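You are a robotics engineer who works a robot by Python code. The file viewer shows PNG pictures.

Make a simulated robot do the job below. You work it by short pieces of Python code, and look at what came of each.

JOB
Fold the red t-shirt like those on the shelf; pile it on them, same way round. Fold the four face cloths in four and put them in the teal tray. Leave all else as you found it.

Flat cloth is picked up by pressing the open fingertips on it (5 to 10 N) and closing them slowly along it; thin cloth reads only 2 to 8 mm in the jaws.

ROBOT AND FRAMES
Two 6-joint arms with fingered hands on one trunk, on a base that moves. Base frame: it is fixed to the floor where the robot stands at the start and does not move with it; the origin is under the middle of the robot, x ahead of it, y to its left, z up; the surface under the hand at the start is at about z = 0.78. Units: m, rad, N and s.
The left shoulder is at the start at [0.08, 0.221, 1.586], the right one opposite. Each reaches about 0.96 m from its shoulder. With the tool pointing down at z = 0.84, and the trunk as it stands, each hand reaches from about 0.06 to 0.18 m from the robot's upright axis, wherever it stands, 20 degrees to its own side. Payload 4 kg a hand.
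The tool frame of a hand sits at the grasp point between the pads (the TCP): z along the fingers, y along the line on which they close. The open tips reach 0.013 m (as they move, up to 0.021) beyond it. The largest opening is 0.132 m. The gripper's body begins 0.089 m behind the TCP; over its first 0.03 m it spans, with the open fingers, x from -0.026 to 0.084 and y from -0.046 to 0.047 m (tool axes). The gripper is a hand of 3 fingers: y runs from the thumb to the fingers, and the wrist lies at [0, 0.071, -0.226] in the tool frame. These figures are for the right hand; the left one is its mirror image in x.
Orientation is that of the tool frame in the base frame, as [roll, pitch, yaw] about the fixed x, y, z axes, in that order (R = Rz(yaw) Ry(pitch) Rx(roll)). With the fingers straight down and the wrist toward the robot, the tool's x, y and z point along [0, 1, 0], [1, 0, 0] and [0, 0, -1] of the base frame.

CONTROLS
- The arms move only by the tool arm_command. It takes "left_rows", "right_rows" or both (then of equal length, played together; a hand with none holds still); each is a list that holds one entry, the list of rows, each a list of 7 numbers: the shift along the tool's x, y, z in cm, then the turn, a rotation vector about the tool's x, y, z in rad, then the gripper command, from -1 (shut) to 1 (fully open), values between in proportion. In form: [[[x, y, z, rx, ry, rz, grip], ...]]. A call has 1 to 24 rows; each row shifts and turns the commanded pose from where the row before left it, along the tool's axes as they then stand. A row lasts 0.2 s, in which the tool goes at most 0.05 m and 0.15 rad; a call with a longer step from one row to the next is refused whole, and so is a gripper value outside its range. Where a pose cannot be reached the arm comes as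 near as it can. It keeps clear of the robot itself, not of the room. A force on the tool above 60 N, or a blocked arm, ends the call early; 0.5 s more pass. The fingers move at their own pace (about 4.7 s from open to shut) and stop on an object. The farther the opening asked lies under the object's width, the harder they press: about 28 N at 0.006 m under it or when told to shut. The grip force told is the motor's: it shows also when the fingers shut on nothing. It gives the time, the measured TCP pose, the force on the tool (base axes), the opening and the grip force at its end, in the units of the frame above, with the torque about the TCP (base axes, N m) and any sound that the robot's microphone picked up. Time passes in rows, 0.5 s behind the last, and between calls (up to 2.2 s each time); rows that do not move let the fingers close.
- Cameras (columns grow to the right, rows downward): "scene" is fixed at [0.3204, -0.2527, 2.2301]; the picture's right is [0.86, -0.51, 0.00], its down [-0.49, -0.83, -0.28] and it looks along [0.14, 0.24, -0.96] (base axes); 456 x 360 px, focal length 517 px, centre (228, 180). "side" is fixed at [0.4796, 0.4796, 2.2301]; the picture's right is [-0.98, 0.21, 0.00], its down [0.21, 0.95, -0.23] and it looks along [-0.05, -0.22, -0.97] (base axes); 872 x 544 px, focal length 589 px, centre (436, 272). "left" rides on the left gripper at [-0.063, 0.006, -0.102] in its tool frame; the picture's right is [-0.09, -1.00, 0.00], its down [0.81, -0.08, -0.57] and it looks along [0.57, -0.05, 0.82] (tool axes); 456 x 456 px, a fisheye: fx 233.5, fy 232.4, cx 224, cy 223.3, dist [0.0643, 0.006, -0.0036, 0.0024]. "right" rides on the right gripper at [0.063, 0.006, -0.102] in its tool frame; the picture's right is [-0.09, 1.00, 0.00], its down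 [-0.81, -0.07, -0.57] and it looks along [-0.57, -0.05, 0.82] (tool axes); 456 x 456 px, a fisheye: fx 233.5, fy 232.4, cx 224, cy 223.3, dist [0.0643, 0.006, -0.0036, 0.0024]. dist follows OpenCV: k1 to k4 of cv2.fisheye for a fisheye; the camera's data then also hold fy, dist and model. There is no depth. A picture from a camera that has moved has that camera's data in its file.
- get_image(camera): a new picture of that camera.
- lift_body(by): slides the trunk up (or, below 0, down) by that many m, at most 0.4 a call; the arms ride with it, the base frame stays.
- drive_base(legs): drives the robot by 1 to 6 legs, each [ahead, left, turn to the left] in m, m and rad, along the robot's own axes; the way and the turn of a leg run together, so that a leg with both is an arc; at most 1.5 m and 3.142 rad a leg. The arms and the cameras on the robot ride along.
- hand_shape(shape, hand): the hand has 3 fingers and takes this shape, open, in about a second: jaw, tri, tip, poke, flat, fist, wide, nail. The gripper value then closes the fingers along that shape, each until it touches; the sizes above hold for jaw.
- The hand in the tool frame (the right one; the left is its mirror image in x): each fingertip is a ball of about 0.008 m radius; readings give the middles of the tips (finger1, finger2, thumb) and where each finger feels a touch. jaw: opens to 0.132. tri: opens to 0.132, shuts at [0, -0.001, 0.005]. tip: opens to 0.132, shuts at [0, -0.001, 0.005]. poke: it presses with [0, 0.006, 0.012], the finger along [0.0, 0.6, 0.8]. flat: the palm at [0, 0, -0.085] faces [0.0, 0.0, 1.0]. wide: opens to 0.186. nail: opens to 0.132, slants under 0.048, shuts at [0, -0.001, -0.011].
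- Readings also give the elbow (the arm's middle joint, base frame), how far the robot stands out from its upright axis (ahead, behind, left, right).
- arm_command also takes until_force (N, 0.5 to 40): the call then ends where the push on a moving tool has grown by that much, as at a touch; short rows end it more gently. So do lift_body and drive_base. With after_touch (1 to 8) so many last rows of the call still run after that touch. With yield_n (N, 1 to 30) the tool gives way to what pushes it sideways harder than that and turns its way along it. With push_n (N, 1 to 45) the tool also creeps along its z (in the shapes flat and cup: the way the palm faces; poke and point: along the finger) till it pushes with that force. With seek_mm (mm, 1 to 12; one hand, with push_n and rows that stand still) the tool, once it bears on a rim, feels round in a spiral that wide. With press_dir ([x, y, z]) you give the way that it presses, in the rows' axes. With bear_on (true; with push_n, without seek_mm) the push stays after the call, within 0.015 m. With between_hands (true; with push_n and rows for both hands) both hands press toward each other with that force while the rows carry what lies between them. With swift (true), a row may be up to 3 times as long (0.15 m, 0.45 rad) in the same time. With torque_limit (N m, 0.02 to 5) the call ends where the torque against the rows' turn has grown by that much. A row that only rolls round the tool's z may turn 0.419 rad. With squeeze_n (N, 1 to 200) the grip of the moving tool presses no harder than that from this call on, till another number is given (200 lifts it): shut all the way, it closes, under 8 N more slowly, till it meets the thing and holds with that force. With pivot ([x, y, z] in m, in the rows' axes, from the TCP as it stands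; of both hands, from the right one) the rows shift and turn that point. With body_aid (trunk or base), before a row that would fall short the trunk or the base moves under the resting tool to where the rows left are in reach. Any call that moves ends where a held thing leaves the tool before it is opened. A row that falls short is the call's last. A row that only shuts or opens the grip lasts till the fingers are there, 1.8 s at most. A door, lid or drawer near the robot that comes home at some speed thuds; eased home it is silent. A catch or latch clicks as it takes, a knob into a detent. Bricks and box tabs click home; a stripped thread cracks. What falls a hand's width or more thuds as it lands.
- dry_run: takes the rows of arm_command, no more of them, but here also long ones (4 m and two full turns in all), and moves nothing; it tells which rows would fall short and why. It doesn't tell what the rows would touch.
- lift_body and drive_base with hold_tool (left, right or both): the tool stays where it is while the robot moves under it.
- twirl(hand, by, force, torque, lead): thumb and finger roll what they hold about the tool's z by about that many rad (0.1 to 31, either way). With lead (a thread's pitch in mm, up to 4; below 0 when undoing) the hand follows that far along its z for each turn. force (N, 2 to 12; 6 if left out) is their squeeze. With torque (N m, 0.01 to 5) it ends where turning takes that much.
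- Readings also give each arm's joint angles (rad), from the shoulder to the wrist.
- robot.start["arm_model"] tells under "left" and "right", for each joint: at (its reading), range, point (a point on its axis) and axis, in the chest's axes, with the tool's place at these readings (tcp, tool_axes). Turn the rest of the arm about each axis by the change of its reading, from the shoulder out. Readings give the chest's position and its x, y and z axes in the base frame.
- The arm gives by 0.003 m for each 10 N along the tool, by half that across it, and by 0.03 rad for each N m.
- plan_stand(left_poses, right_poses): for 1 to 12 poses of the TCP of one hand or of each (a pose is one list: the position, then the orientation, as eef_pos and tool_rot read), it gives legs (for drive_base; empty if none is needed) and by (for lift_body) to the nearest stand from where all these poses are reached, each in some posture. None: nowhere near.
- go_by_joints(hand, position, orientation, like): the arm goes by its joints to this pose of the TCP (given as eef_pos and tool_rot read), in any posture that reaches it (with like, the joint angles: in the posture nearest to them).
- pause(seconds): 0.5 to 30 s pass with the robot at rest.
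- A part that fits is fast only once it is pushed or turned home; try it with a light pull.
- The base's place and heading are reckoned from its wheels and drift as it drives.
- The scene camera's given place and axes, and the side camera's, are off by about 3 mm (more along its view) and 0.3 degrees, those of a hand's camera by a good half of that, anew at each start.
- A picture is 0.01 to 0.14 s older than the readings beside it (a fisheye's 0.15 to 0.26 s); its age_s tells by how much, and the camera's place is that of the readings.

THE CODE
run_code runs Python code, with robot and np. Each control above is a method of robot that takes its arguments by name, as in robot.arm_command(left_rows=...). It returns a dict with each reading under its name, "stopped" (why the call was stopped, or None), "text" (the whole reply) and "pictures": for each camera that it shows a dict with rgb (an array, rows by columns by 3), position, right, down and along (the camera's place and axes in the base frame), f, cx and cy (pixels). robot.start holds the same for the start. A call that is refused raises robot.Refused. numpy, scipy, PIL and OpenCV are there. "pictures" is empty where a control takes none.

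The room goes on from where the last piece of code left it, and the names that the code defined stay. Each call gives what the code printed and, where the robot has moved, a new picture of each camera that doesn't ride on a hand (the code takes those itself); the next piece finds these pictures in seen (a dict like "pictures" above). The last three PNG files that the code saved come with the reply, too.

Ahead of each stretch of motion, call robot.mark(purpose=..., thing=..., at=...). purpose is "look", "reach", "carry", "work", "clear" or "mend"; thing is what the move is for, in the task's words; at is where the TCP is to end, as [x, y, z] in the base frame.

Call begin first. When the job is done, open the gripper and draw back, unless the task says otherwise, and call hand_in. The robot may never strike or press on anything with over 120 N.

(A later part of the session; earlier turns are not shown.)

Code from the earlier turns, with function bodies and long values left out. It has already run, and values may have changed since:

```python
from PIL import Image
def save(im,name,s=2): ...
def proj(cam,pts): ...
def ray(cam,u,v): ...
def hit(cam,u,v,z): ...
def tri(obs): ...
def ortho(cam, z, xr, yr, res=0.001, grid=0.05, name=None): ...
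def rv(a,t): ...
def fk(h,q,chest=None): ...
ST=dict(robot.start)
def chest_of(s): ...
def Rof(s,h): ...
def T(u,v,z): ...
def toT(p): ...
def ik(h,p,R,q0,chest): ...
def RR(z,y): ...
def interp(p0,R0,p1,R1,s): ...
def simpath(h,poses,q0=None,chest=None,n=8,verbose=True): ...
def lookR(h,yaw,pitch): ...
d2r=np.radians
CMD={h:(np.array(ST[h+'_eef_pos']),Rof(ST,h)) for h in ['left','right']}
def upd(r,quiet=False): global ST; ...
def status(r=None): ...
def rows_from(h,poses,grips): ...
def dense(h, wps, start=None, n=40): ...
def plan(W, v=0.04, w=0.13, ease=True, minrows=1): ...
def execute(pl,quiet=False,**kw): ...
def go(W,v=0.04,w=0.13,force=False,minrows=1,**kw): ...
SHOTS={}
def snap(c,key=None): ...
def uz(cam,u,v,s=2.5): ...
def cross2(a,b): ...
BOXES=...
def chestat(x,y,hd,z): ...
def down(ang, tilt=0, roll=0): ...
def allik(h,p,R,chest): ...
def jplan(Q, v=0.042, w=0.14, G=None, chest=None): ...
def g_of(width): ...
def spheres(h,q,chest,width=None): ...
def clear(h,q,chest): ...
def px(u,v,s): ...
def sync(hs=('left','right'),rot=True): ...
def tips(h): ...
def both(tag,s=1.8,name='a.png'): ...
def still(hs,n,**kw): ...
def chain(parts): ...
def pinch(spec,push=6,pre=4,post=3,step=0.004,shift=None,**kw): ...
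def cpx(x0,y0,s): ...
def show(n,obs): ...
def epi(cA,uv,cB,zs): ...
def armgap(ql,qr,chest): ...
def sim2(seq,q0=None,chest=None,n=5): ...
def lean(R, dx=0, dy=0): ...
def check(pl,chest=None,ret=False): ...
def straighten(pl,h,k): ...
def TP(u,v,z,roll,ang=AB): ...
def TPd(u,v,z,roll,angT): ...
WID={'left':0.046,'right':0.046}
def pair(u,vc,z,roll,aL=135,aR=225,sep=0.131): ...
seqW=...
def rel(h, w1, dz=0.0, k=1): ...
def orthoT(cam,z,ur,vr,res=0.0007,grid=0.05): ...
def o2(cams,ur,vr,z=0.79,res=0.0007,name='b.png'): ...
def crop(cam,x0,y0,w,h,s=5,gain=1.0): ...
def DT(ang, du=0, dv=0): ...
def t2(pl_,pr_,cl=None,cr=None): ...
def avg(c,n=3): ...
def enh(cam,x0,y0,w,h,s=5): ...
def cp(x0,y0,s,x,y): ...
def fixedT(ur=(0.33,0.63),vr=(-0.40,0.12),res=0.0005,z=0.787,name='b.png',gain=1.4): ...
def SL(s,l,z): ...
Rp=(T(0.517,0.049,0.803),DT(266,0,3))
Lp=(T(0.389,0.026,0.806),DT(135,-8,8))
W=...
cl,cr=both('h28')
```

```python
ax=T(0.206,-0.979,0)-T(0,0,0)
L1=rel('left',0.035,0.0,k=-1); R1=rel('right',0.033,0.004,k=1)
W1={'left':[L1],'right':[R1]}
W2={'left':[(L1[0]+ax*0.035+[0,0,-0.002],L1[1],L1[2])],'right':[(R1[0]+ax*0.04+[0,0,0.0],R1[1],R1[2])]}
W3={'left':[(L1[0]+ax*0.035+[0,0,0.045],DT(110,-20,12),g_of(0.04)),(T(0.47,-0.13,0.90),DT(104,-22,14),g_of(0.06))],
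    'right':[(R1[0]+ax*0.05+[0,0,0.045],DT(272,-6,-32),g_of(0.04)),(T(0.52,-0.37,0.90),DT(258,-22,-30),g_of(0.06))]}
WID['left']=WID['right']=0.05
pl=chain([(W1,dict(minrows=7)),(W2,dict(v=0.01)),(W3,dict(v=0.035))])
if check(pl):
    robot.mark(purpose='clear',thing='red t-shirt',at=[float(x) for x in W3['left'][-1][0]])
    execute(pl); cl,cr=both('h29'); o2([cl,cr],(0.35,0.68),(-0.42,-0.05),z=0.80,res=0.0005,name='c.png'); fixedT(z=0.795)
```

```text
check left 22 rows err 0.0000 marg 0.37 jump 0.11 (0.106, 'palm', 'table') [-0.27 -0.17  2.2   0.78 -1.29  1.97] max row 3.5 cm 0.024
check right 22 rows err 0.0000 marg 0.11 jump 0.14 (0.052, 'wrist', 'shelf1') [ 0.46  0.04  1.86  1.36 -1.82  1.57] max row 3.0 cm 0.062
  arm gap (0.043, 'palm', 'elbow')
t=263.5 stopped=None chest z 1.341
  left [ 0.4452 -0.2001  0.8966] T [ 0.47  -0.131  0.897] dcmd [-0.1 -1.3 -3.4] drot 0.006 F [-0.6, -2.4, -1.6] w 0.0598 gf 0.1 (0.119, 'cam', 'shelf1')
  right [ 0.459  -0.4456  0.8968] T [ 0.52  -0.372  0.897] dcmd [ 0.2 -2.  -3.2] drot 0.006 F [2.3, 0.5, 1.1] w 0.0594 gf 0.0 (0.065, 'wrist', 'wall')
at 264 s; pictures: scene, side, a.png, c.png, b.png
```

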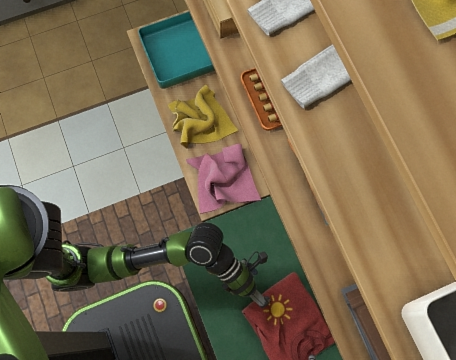

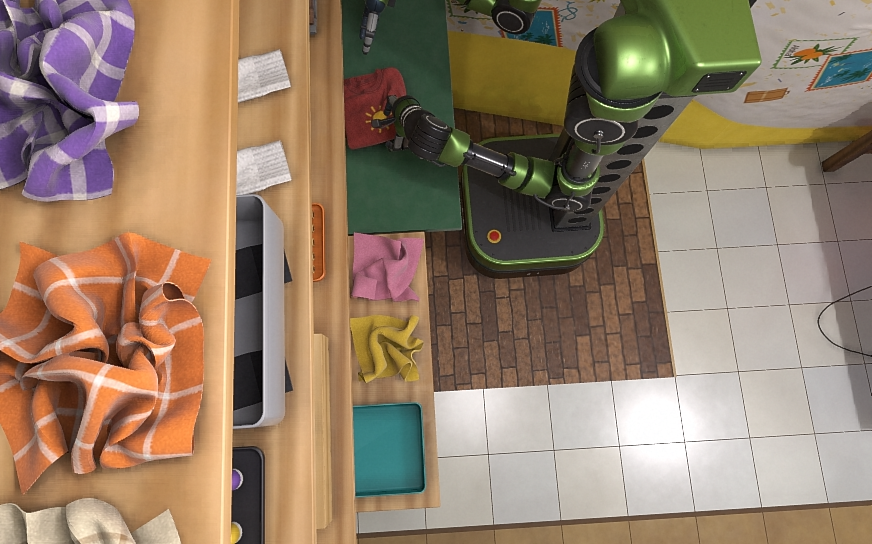

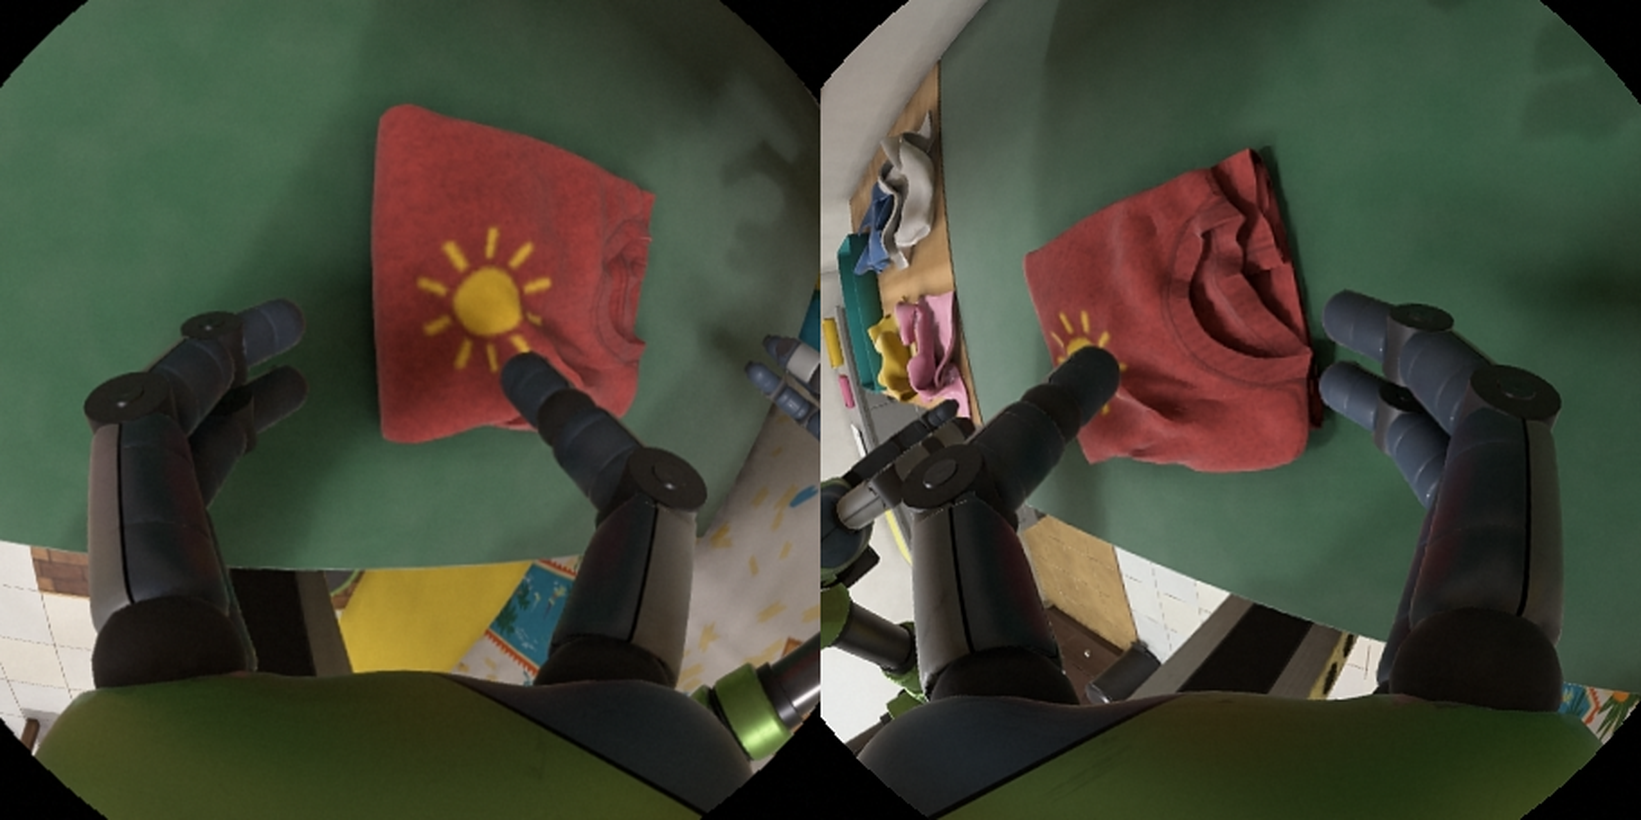

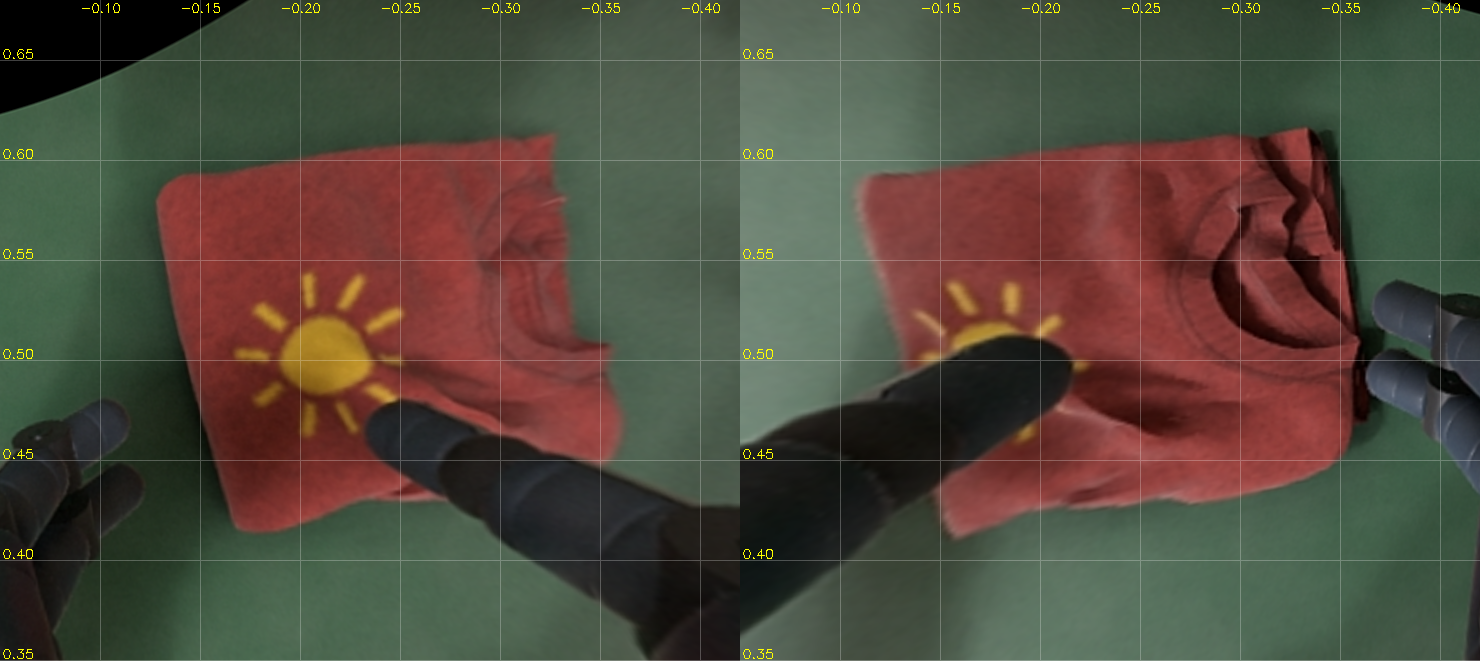

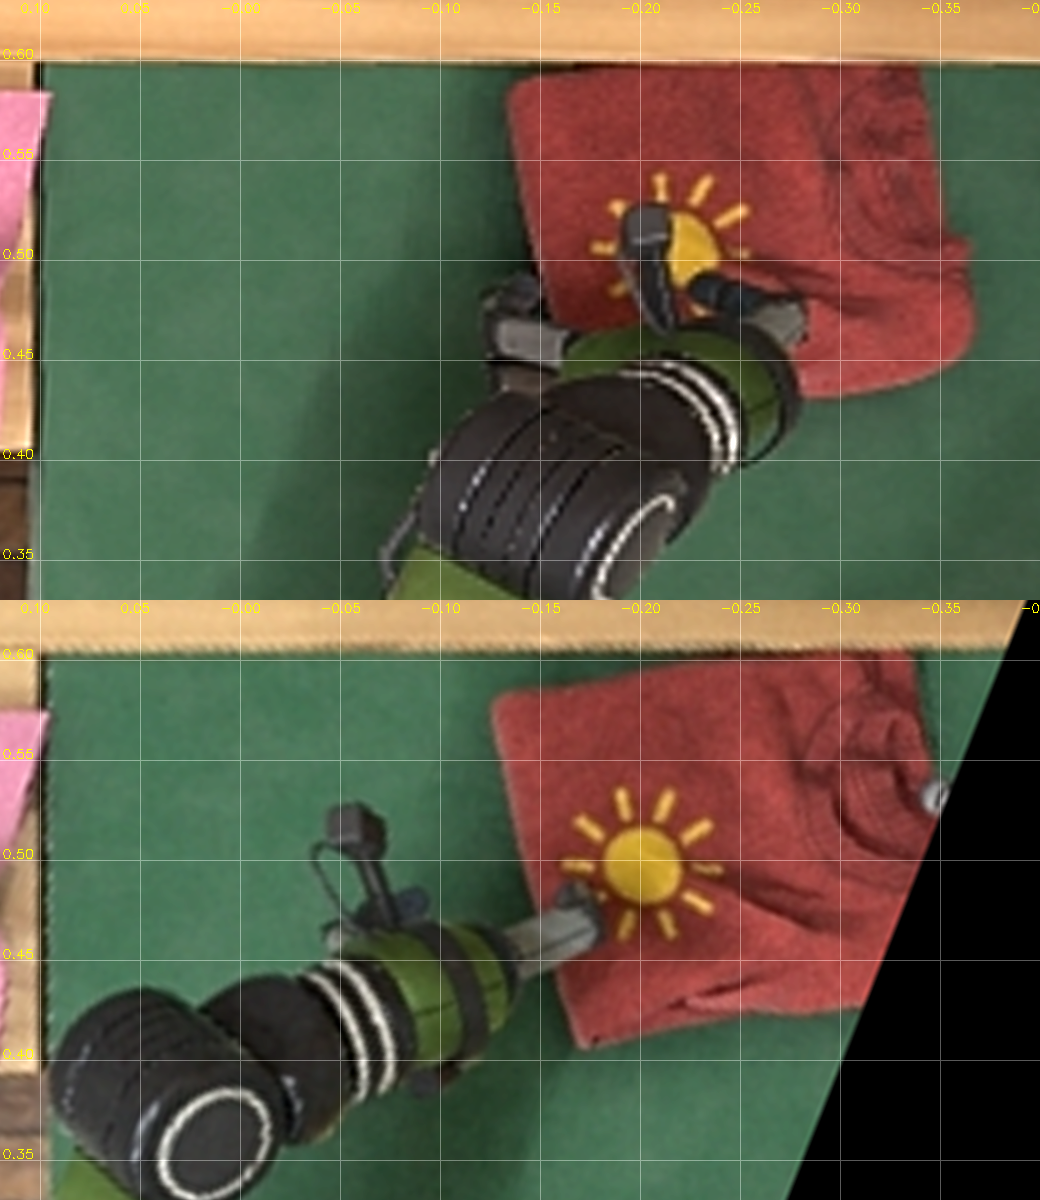

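```python
print(BOXES)
for k,c in SHOTS.items():
    p=toT(np.array(c['position']))
    if p[2]>1.2 and k[0] in 'LR': print(k,np.round(p,3))
```

```text
{'shelf1': ([0.547, -2, 1.141], [1.2, 2, 1.163]), 'shelf2': ([0.547, -2, 1.478], [1.2, 2, 1.505]), 'shelf3': ([0.547, -2, 1.81], [1.2, 2, 1.85]), 'table': ([0.305, -0.66, 0.0], [1.2, 0.1, 0.78]), 'table2': ([0.4, 0.1, 0.0], [1.2, 0.77, 0.78]), 'back': ([0.885, -2, 0], [1.3, 2, 2.5]), 'tray': ([0.425, 0.53, 0.0], [0.8, 0.735, 0.84]), 'pile': ([0.625, -0.09, 1.16], [0.81, 0.12, 1.2]), 'flutes': ([0.58, 0.135, 1.16], [0.87, 0.3, 1.185]), 'pants': ([0.57, -0.52, 1.16], [0.87, -0.19, 1.19])}
L2 [0.366 0.036 1.238]
L3 [0.415 0.012 1.392]
L42 [ 0.479 -0.014  1.322]
R42 [ 0.481 -0.291  1.323]
L43 [0.549 0.188 1.408]
R43 [ 0.551 -0.16   1.407]
at 264 s; pictures: none, as the robot has not moved
```

```python
Image.fromarray(np.vstack([np.hstack([crop(SHOTS[k],0,0,456,456,1.6) for k in ks]) for ks in [('L2','L3'),('L43','R43')]])).save('a.png')
s=snap('side','side'); Image.fromarray(orthoT(s,1.163,(0.5,0.75),(-0.4,0.9),0.001)).save('b.png')
```

```text
at 264 s; pictures: a.png, b.png
```

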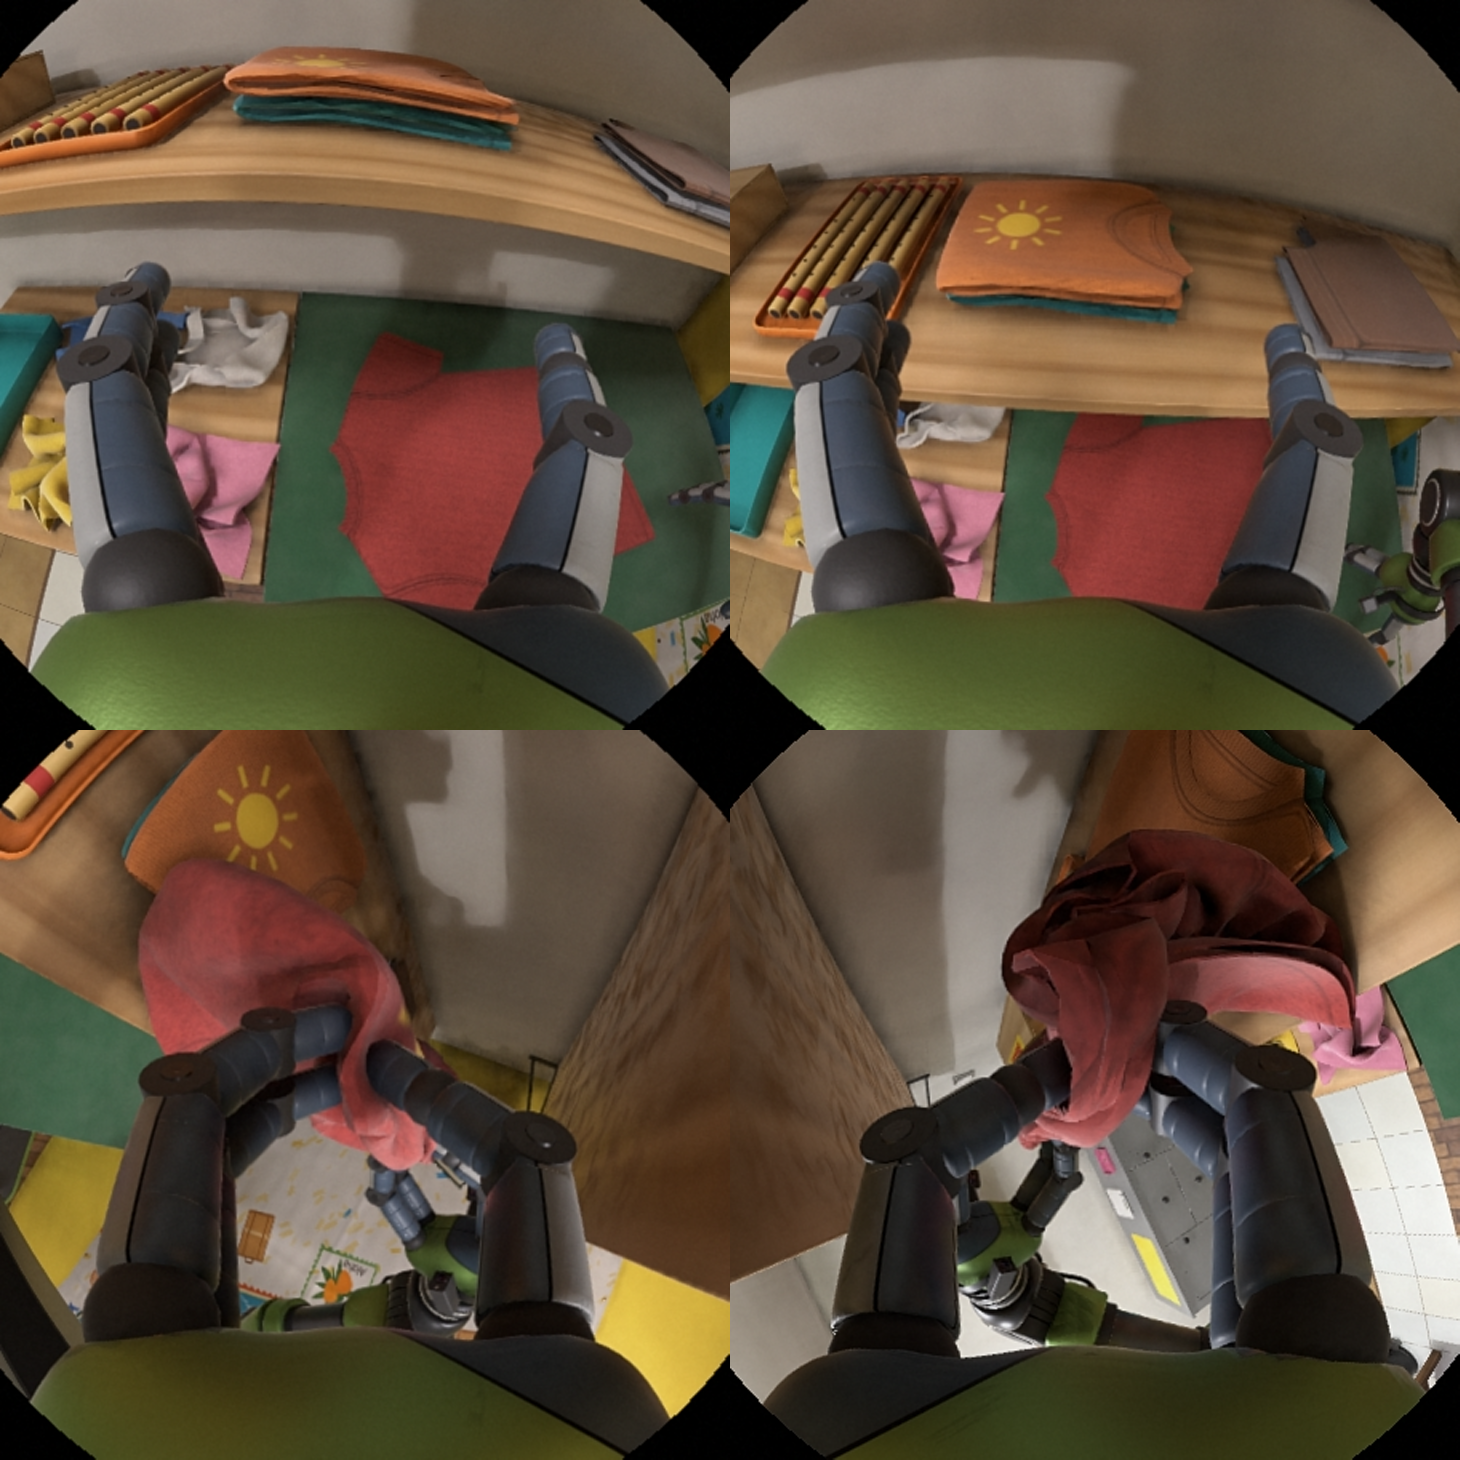

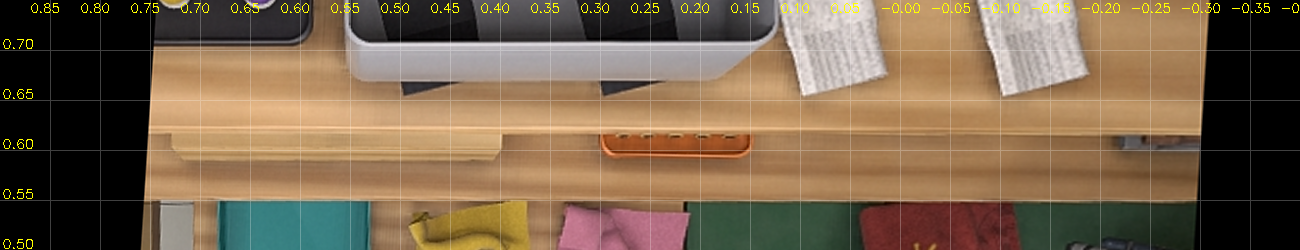

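```python
BOXES['box']=([0.58,0.39,1.16],[0.87,0.74,1.26])
def TR(angT,roll,tilt=0): return down(angT-8.6,tilt=tilt,roll=roll)
print(np.round(toT(chest_of(ST)[0]),3), np.round(T(0,0,0),3))
print(np.round(down(90,roll=30),2), np.round(down(90,roll=-30),2))
```

```text
[ 0.015 -0.158  1.341] [0. 0. 0.]
[[-1.    0.   -0.  ]
 [ 0.    0.87 -0.5 ]
 [ 0.   -0.5  -0.87]] [[-1.    0.    0.  ]
 [ 0.    0.87  0.5 ]
 [ 0.    0.5  -0.87]]
at 264 s; pictures: none, as the robot has not moved
```

```python
c0,R0=chest_of(ST)
Lp=(T(0.556,-0.147,0.812),TR(104,20)); Rp=(T(0.428,-0.205,0.812),DT(214,-14,-14))
WID['left']=WID['right']=0.042
print('table')
seq=[{'left':(T(0.55,-0.14,0.86),TR(104,22)),'right':(T(0.425,-0.215,0.86),DT(218,-14,-16))},{'left':Lp,'right':Rp}]
q=sim2(seq)
WID['left']=WID['right']=0.015
seq=[{'left':(T(0.55,-0.175,0.88),TR(106,32)),'right':(T(0.435,-0.215,0.88),DT(218,-18,-18))},
     {'left':(T(0.515,-0.205,0.96),TR(115,45)),'right':(T(0.415,-0.275,0.96),TR(232,40))},
     {'left':(T(0.485,-0.215,1.03),TR(125,55)),'right':(T(0.40,-0.302,1.03),TR(240,48))}]
q=sim2(seq,q)
dv=0.2; dz=0.244
ch2=(c0+T(0,dv,0)+np.array([0,0,dz]),R0)
print('shelf')
seq=[{'left':(T(0.495,-0.04,1.385),TR(125,72)),'right':(T(0.41,-0.125,1.385),TR(236,66))},
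     {'left':(T(0.64,-0.07,1.385),TR(118,72)),'right':(T(0.53,-0.115,1.385),TR(218,72))},
     {'left':(T(0.775,-0.095,1.38),TR(115,72)),'right':(T(0.656,-0.10,1.38),TR(210,72))},
     {'left':(T(0.775,-0.02,1.36),TR(113,68)),'right':(T(0.656,-0.025,1.36),TR(208,68))},
     {'left':(T(0.775,0.05,1.30),TR(112,58)),'right':(T(0.656,0.045,1.30),TR(208,58))},
     {'left':(T(0.775,0.09,1.232),TR(110,45)),'right':(T(0.656,0.085,1.228),TR(208,45))}]
q2=sim2(seq,q,ch2)
```

```text
table
err 0.0000 marg 0.31 jump 0.36 (0.044, 'wrist', 'shelf1', 'left') (0.06, 'fing', 'fing') [-0.15  0.14  1.74  0.98 -1.4   2.03] [-0.23 -0.38  2.26  0.54 -0.94  2.62]
err 0.0000 marg 0.27 jump 0.03 (0.052, 'wrist', 'shelf1', 'left') (0.069, 'fing', 'fing') [-0.18  0.15  1.6   0.96 -1.32  1.94] [-0.32 -0.38  2.13  0.42 -0.77  2.73]
err 0.0000 marg 0.28 jump 0.04 (0.057, 'wrist', 'shelf1', 'left') (0.064, 'fing', 'fing') [-0.18  0.11  1.75  1.12 -1.26  2.  ] [-0.21 -0.39  2.28  0.61 -0.92  2.55]
err 0.0000 marg 0.15 jump 0.14 (0.057, 'wrist', 'shelf1', 'left') (0.066, 'fing', 'fing') [-0.25 -0.05  2.04  1.17 -1.01  2.14] [ 0.29 -0.44  2.42  1.25 -1.3   2.06]
err 0.0000 marg 0.10 jump 0.07 (0.059, 'cam', 'shelf1', 'left') (0.074, 'tip', 'tip') [-0.36 -0.19  2.28  1.05 -0.72  2.28] [ 0.53 -0.32  2.46  1.54 -1.58  2.15]
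shelf
err 0.0000 marg 0.04 jump 0.07 (0.061, 'fing', 'shelf2', 'left') (0.075, 'tip', 'tip') [-0.41 -0.11  2.33  1.22 -0.56  2.21] [ 0.68 -0.23  2.53  1.83 -1.44  2.3 ]
err 0.0000 marg 0.05 jump 0.12 (0.019, 'palm', 'shelf2', 'left') (0.076, 'tip', 'tip') [-0.29  0.3   1.83  1.53 -0.73  1.99] [ 0.34 -0.19  2.41  1.56 -0.89  2.11]
err 0.0000 marg 0.20 jump 0.15 (0.02, 'wrist', 'shelf2', 'left') (0.062, 'palm', 'tip') [-0.26  0.68  1.19  1.82 -0.84  1.64] [ 0.13  0.06  2.14  1.34 -0.61  2.12]
err 0.0000 marg 0.42 jump 0.10 (0.026, 'palm', 'shelf2', 'left') (0.063, 'palm', 'tip') [-0.13  0.66  1.22  1.75 -1.    1.74] [-0.1   0.04  2.14  0.93 -0.45  2.38]
err 0.0000 marg 0.23 jump 0.10 (0.039, 'palm', 'shelf2', 'left') (0.065, 'palm', 'tip') [-0.02  0.66  1.17  1.62 -1.16  1.78] [-0.29  0.07  2.05  0.43 -0.44  2.77]
err 0.0004 marg 0.00 jump 0.07 (-0.003, 'tip', 'pile', 'right') (0.063, 'fing', 'tip') [ 0.02  0.7   1.04  1.43 -1.28  1.77] [-0.39  0.13  1.9   0.16 -0.56  3.  ]
at 264 s; pictures: none, as the robot has not moved
```

```python
g=g_of(0.042); WID['left']=WID['right']=0.042
Lp=(T(0.556,-0.146,0.811),TR(104,20)); Rp=(T(0.430,-0.205,0.811),DT(212,-14,-13))
W={'left':[(T(0.55,-0.138,0.86),TR(104,22),g),(*Lp,g)],'right':[(T(0.425,-0.225,0.868),DT(218,-14,-16),g),(*Rp,g)]}
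robot.mark(purpose='reach',thing='red t-shirt',at=[float(x) for x in Lp[0]])
go(W,v=0.028,w=0.11)
for h in ['left','right']: print(h,np.round([toT(p) for p in tips(h)],3))
cl,cr=both('h30')
```

```text
check left 11 rows err 0.0000 marg 0.40 jump 0.07 (0.044, 'wrist', 'shelf1') [-0.18  0.15  1.59  0.96 -1.32  1.94] max row 2.2 cm 0.041
check right 11 rows err 0.0000 marg 0.19 jump 0.22 (0.076, 'wrist', 'wall') [-0.34 -0.38  2.12  0.34 -0.77  2.81] max row 2.6 cm 0.104
  arm gap (0.067, 'fing', 'fing')
t=266.2 stopped=None chest z 1.341
  left [ 0.5275 -0.2289  0.8072] T [ 0.556 -0.147  0.807] dcmd [-0.4 -1.4 -3.8] drot 0.006 F [-0.6, -1.2, -0.3] w 0.0418 gf 0.0 (0.088, 'wrist', 'shelf1')
  right [ 0.3936 -0.2681  0.8085] T [ 0.429 -0.206  0.808] dcmd [-0.9 -1.1 -2.5] drot 0.002 F [1.1, 0.1, 0.7] w 0.0425 gf 0.1 (0.08, 'elbow', 'wall')
left [[ 0.562 -0.12   0.793]
 [ 0.538 -0.125  0.791]
 [ 0.563 -0.176  0.814]]
right [[ 0.414 -0.23   0.793]
 [ 0.401 -0.21   0.795]
 [ 0.454 -0.189  0.814]]
at 266 s; pictures: scene, side, a.png
```

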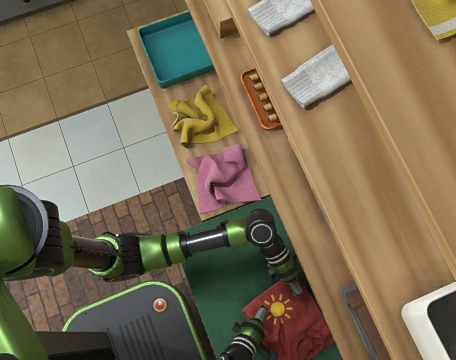

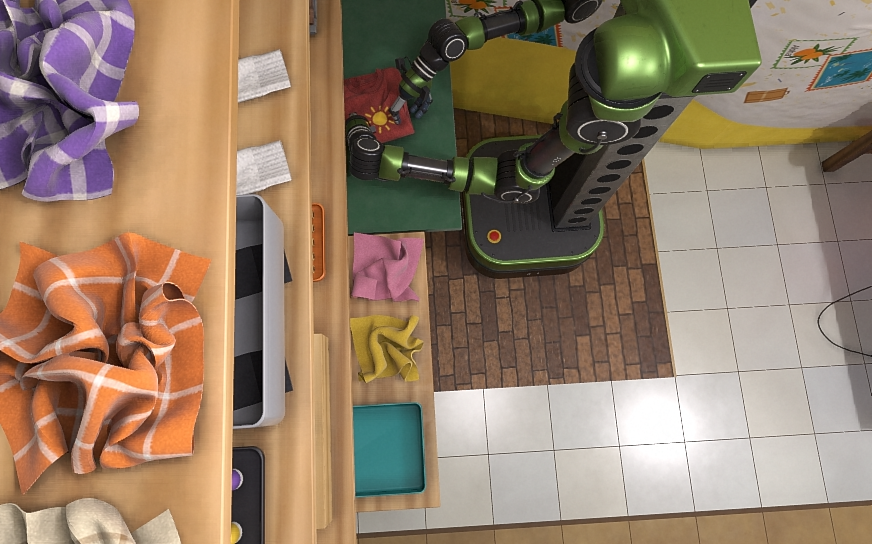

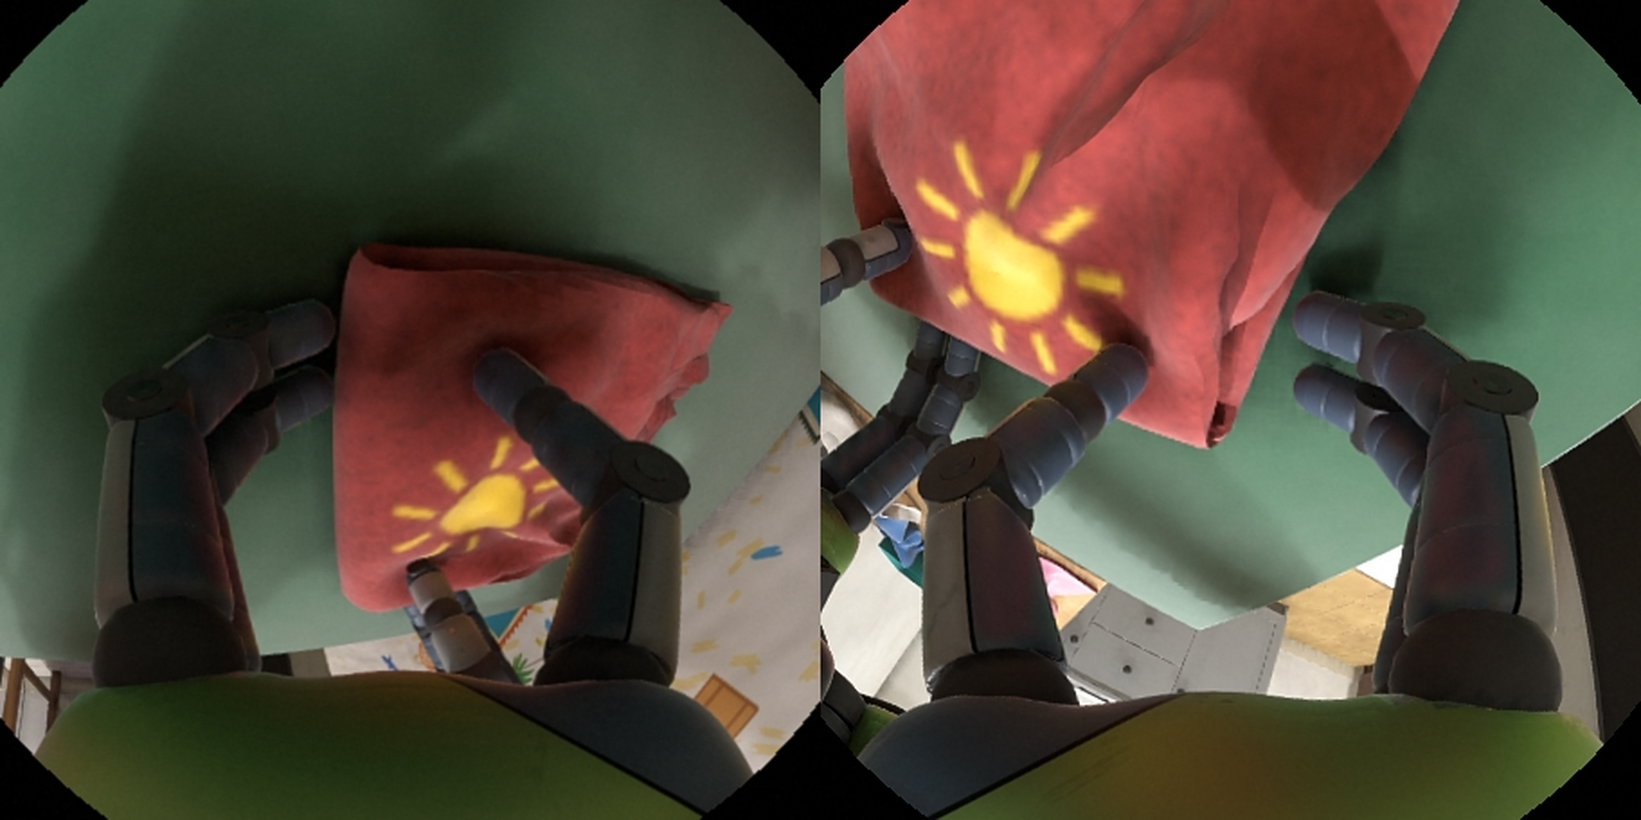

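```python
for h in ['left','right']: print(h,np.round(CMD[h][1].T@np.array([0,0,-1.0]),2))
pinch({'left':-1,'right':-1},push=6,pre=3,post=4,press_dir=[0,0.33,0.94],shift={'right':T(0.002,-0.006,0)})
cl,cr=both('h31')
```

```text
left [0.   0.34 0.94]
right [0.06 0.32 0.95]
t=270.1 stopped=None chest z 1.341
  left [ 0.5293 -0.2456  0.7994] T [ 0.56  -0.164  0.799] dcmd [0. 0. 0.] drot 0.007 F [-1.3, 2.5, 4.9] w 0.0176 gf 28.1 (0.084, 'palm', 'table')
  right [ 0.4105 -0.2666  0.7964] T [ 0.446 -0.202  0.796] dcmd [0. 0. 0.] drot 0.003 F [-1.2, -0.4, 5.9] w 0.0112 gf 28.0 (0.081, 'palm', 'table')
left [[-0.0116, 0.012, 0.0027], [0.0115, 0.0121, 0.0033], [0.0005, -0.0095, -0.0002]]
right [[0.0122, 0.0085, 0.0027], [-0.0119, 0.0081, 0.0026], [0.0002, -0.0084, 0.0018]]
at 270 s; pictures: scene, side, a.png
```

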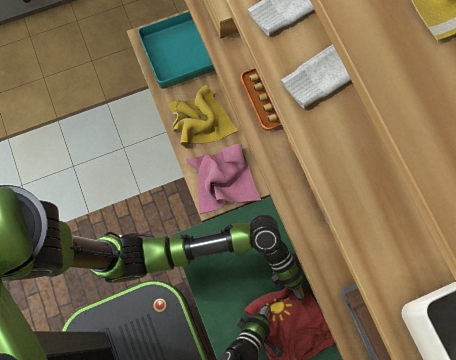

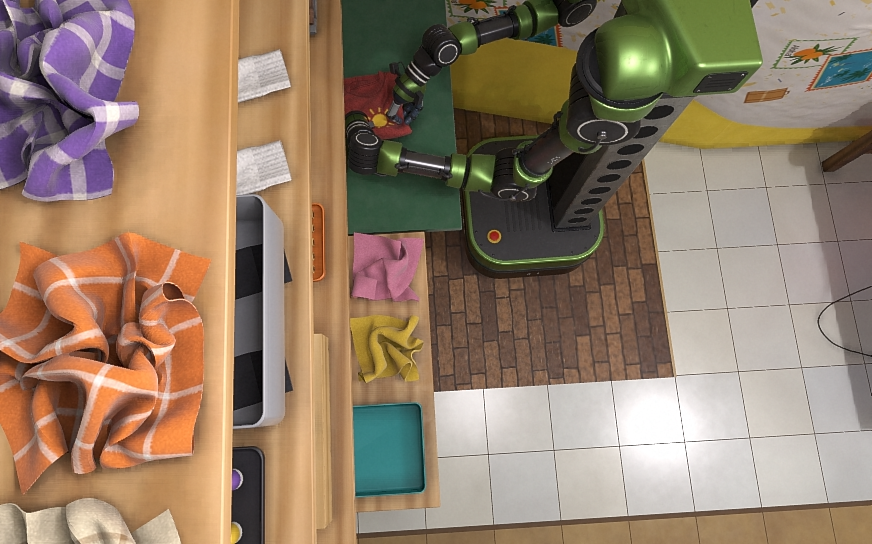

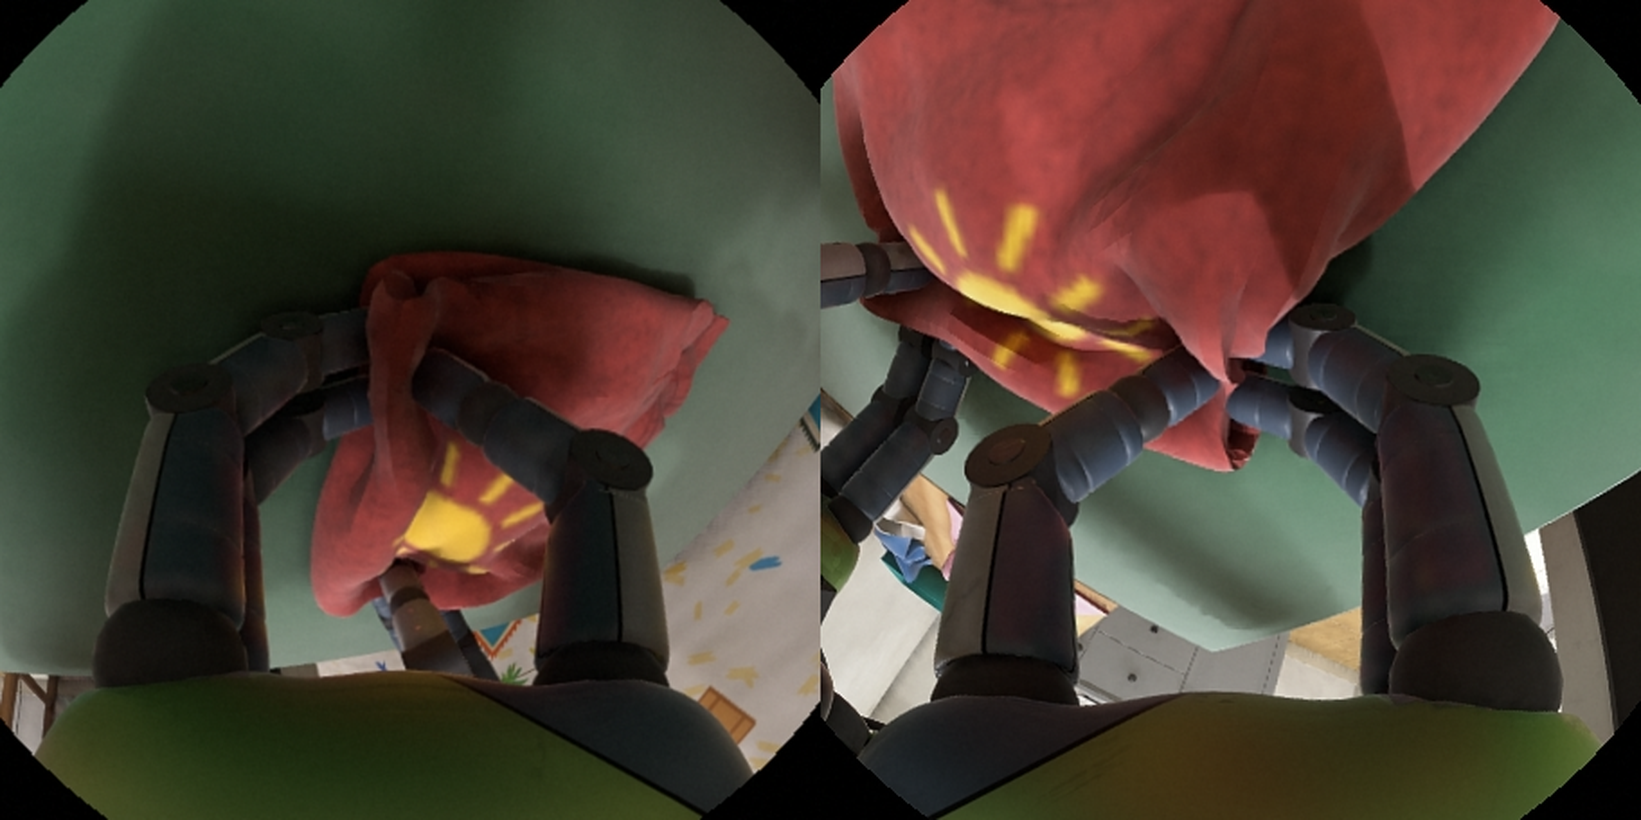

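```python
WID['left']=0.018;WID['right']=0.012
def hp(cu,cv,z,yaw,RL,RR_,sep=0.119):
    d=np.array([np.cos(d2r(yaw)),np.sin(d2r(yaw))])*sep/2
    return {'left':(T(cu+d[0],cv+d[1],z),RL,-1),'right':(T(cu-d[0],cv-d[1],z),RR_,-1)}
seq=[hp(0.498,-0.195,0.87,20,TR(106,32),DT(216,-18,-17)),hp(0.475,-0.235,0.95,32,TR(114,45),TR(230,40)),hp(0.452,-0.255,1.03,42,TR(123,55),TR(237,48))]
W=seqW(seq)
robot.mark(purpose='carry',thing='red t-shirt',at=[float(x) for x in T(0.775,0.09,1.23)])
go(W,v=0.022,w=0.08)
cl,cr=both('h32')
```

```text
check left 13 rows err 0.0000 marg 0.33 jump 0.07 (0.049, 'cam', 'shelf1') [-0.33 -0.14  2.23  1.11 -0.77  2.24] max row 2.1 cm 0.061
check right 13 rows err 0.0000 marg 0.09 jump 0.16 (0.09, 'palm', 'table') [ 0.48 -0.34  2.48  1.48 -1.5   2.15] max row 2.1 cm 0.073
  arm gap (0.058, 'fing', 'fing')
t=273.5 stopped=None chest z 1.341
  left [ 0.4774 -0.284   0.9772] T [ 0.515 -0.209  0.977] dcmd [ 18.9   3.  -52.8] drot 0.154 F [-1.6, -2.7, -1.6] w 0.0151 gf 28.0 (0.075, 'cam', 'shelf1')
  right [ 0.3759 -0.3324  0.9655] T [ 0.421 -0.272  0.966] dcmd [ 16.8  20.1 -64.5] drot 0.146 F [2.1, 1.0, 0.2] w 0.0104 gf 28.0 (0.124, 'upper', 'wall')
at 274 s; pictures: scene, side, a.png
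```

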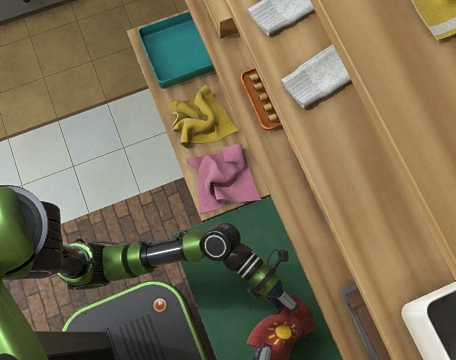

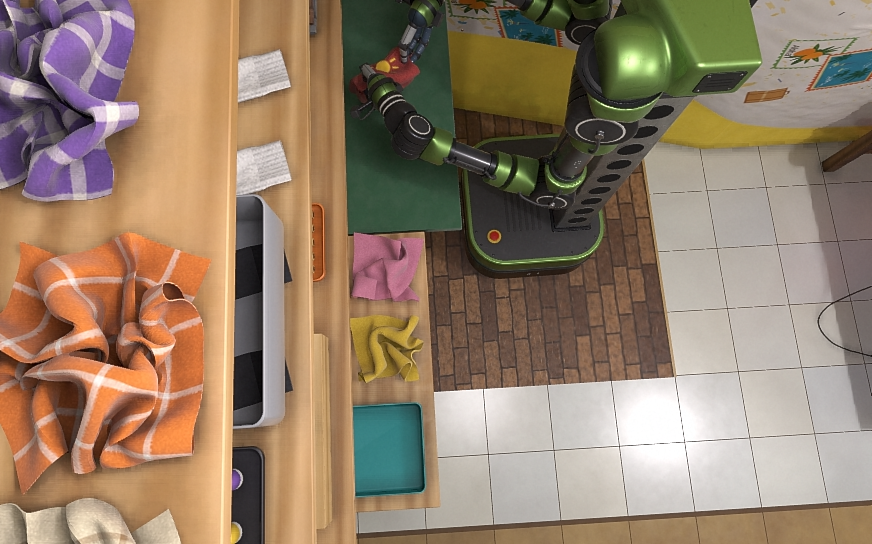

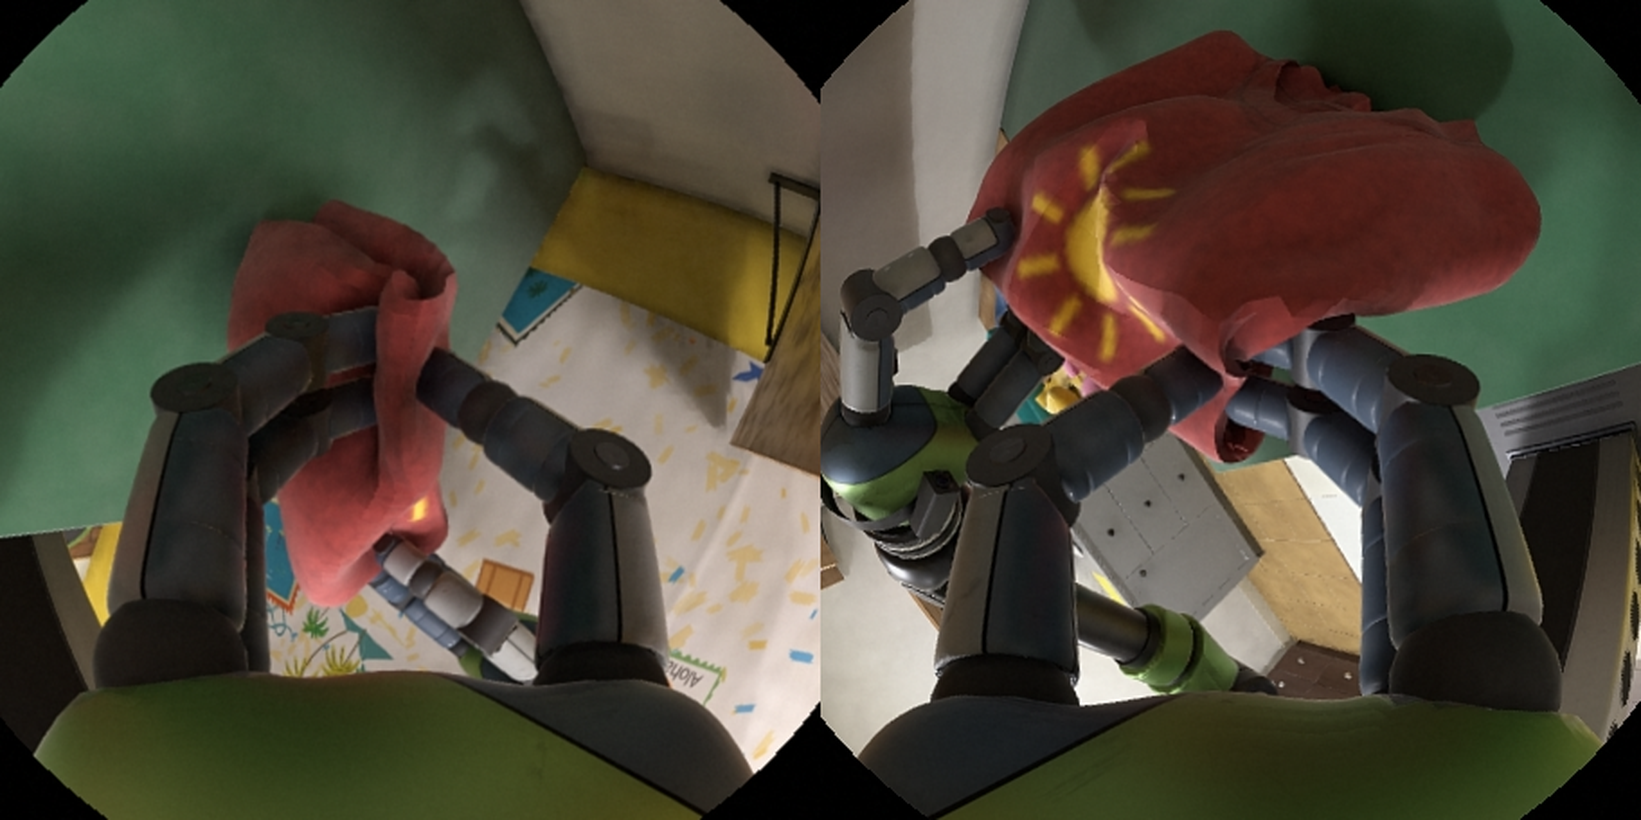

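```python
print(ST['text'] if 'text' in ST else ST.keys())
```

```text
time_s: 0.0
left_eef_pos: [0.3346, -0.064, 0.8797]
left_tool_rot: [-3.14, 0.005, 1.572]
left_force: [0.0, 0.0, 0.0]
left_wrist_torque: [0.0, 0.0, 0.0]
left_gripper_width: 0.1318
left_grip_force: 0.0
left_shape: jaw
left_fingertips: [[-0.0126, 0.0741, 0.0046], [0.0119, 0.0744, 0.0047], [-0.0001, -0.0752, 0.004]]
left_joint angles: [-0.717, 0.185, 0.0, 1.143, 0.461, -1.857, 0.728]
left_elbow: [0.16, 0.151, 1.225]
right_eef_pos: [0.3161, -0.4523, 0.8982]
right_tool_rot: [-3.14, -0.002, 1.571]
right_force: [0.0, 0.0, 0.0]
right_wrist_torque: [0.0, 0.0, 0.0]
right_gripper_width: 0.1318
right_grip_force: 0.0
right_shape: jaw
right_fingertips: [[0.012, 0.0741, 0.0052], [-0.0117, 0.0747, 0.0048], [0.0002, -0.0752, 0.0035]]
right_joint angles: [0.648, 0.033, 0.0, 1.391, -0.435, -1.977, -0.707]
right_elbow: [0.12, -0.251, 1.213]
trunk travel left (down, up): [-0.839, 0.001]
robot x, y, heading: [0.002, 0.0014, -0.004]
stands out: [0.47, 0.29, 0.32, 0.51]
chest position: [0.0026, -0.0017, 1.5863]
chest axes: [[1.0, 0.0, -0.0016], [0.0, 1.0, 0.0011], [0.0016, -0.0011, 1.0]]
at 274 s; pictures: none, as the robot has not moved
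```

```python
print(ST['left_joint angles'],ST['right_joint angles'],ST['right_elbow'],ST['chest position'])
sync()
W=seqW([hp(0.452,-0.255,1.03,42,TR(123,55),TR(237,48))])
pl=plan(W,v=0.022,w=0.08)
r=robot.dry_run(**{h+'_rows':[rows_from(h,*pl[h])] for h in pl}); print(r['text'])
```

```text
[-0.262, -0.079, 0.0, 2.084, 1.187, -0.942, 2.138] [0.281, -0.435, 0.0, 2.417, 1.265, -1.265, 2.059] [-0.075, -0.337, 0.985] [-0.0092, -0.1578, 1.3414]
right hand would fall short: row 1, 2, 3, 4, 5 (row 1: the arm would meet the robot's body; short by 0.008 m and 0.017 rad; another posture of the arm reaches the last pose; with body_aid the robot looks for a place from which the rows are in reach)
left fingertips at the last pose, as now bent (base frame): [[0.468, -0.279, 1.019], [0.446, -0.289, 1.02], [0.461, -0.293, 1.038]]
right fingertips at the last pose, as now bent (base frame): [[0.366, -0.364, 1.022], [0.348, -0.348, 1.023], [0.363, -0.349, 1.035]]
at 276 s; pictures: scene, side
```

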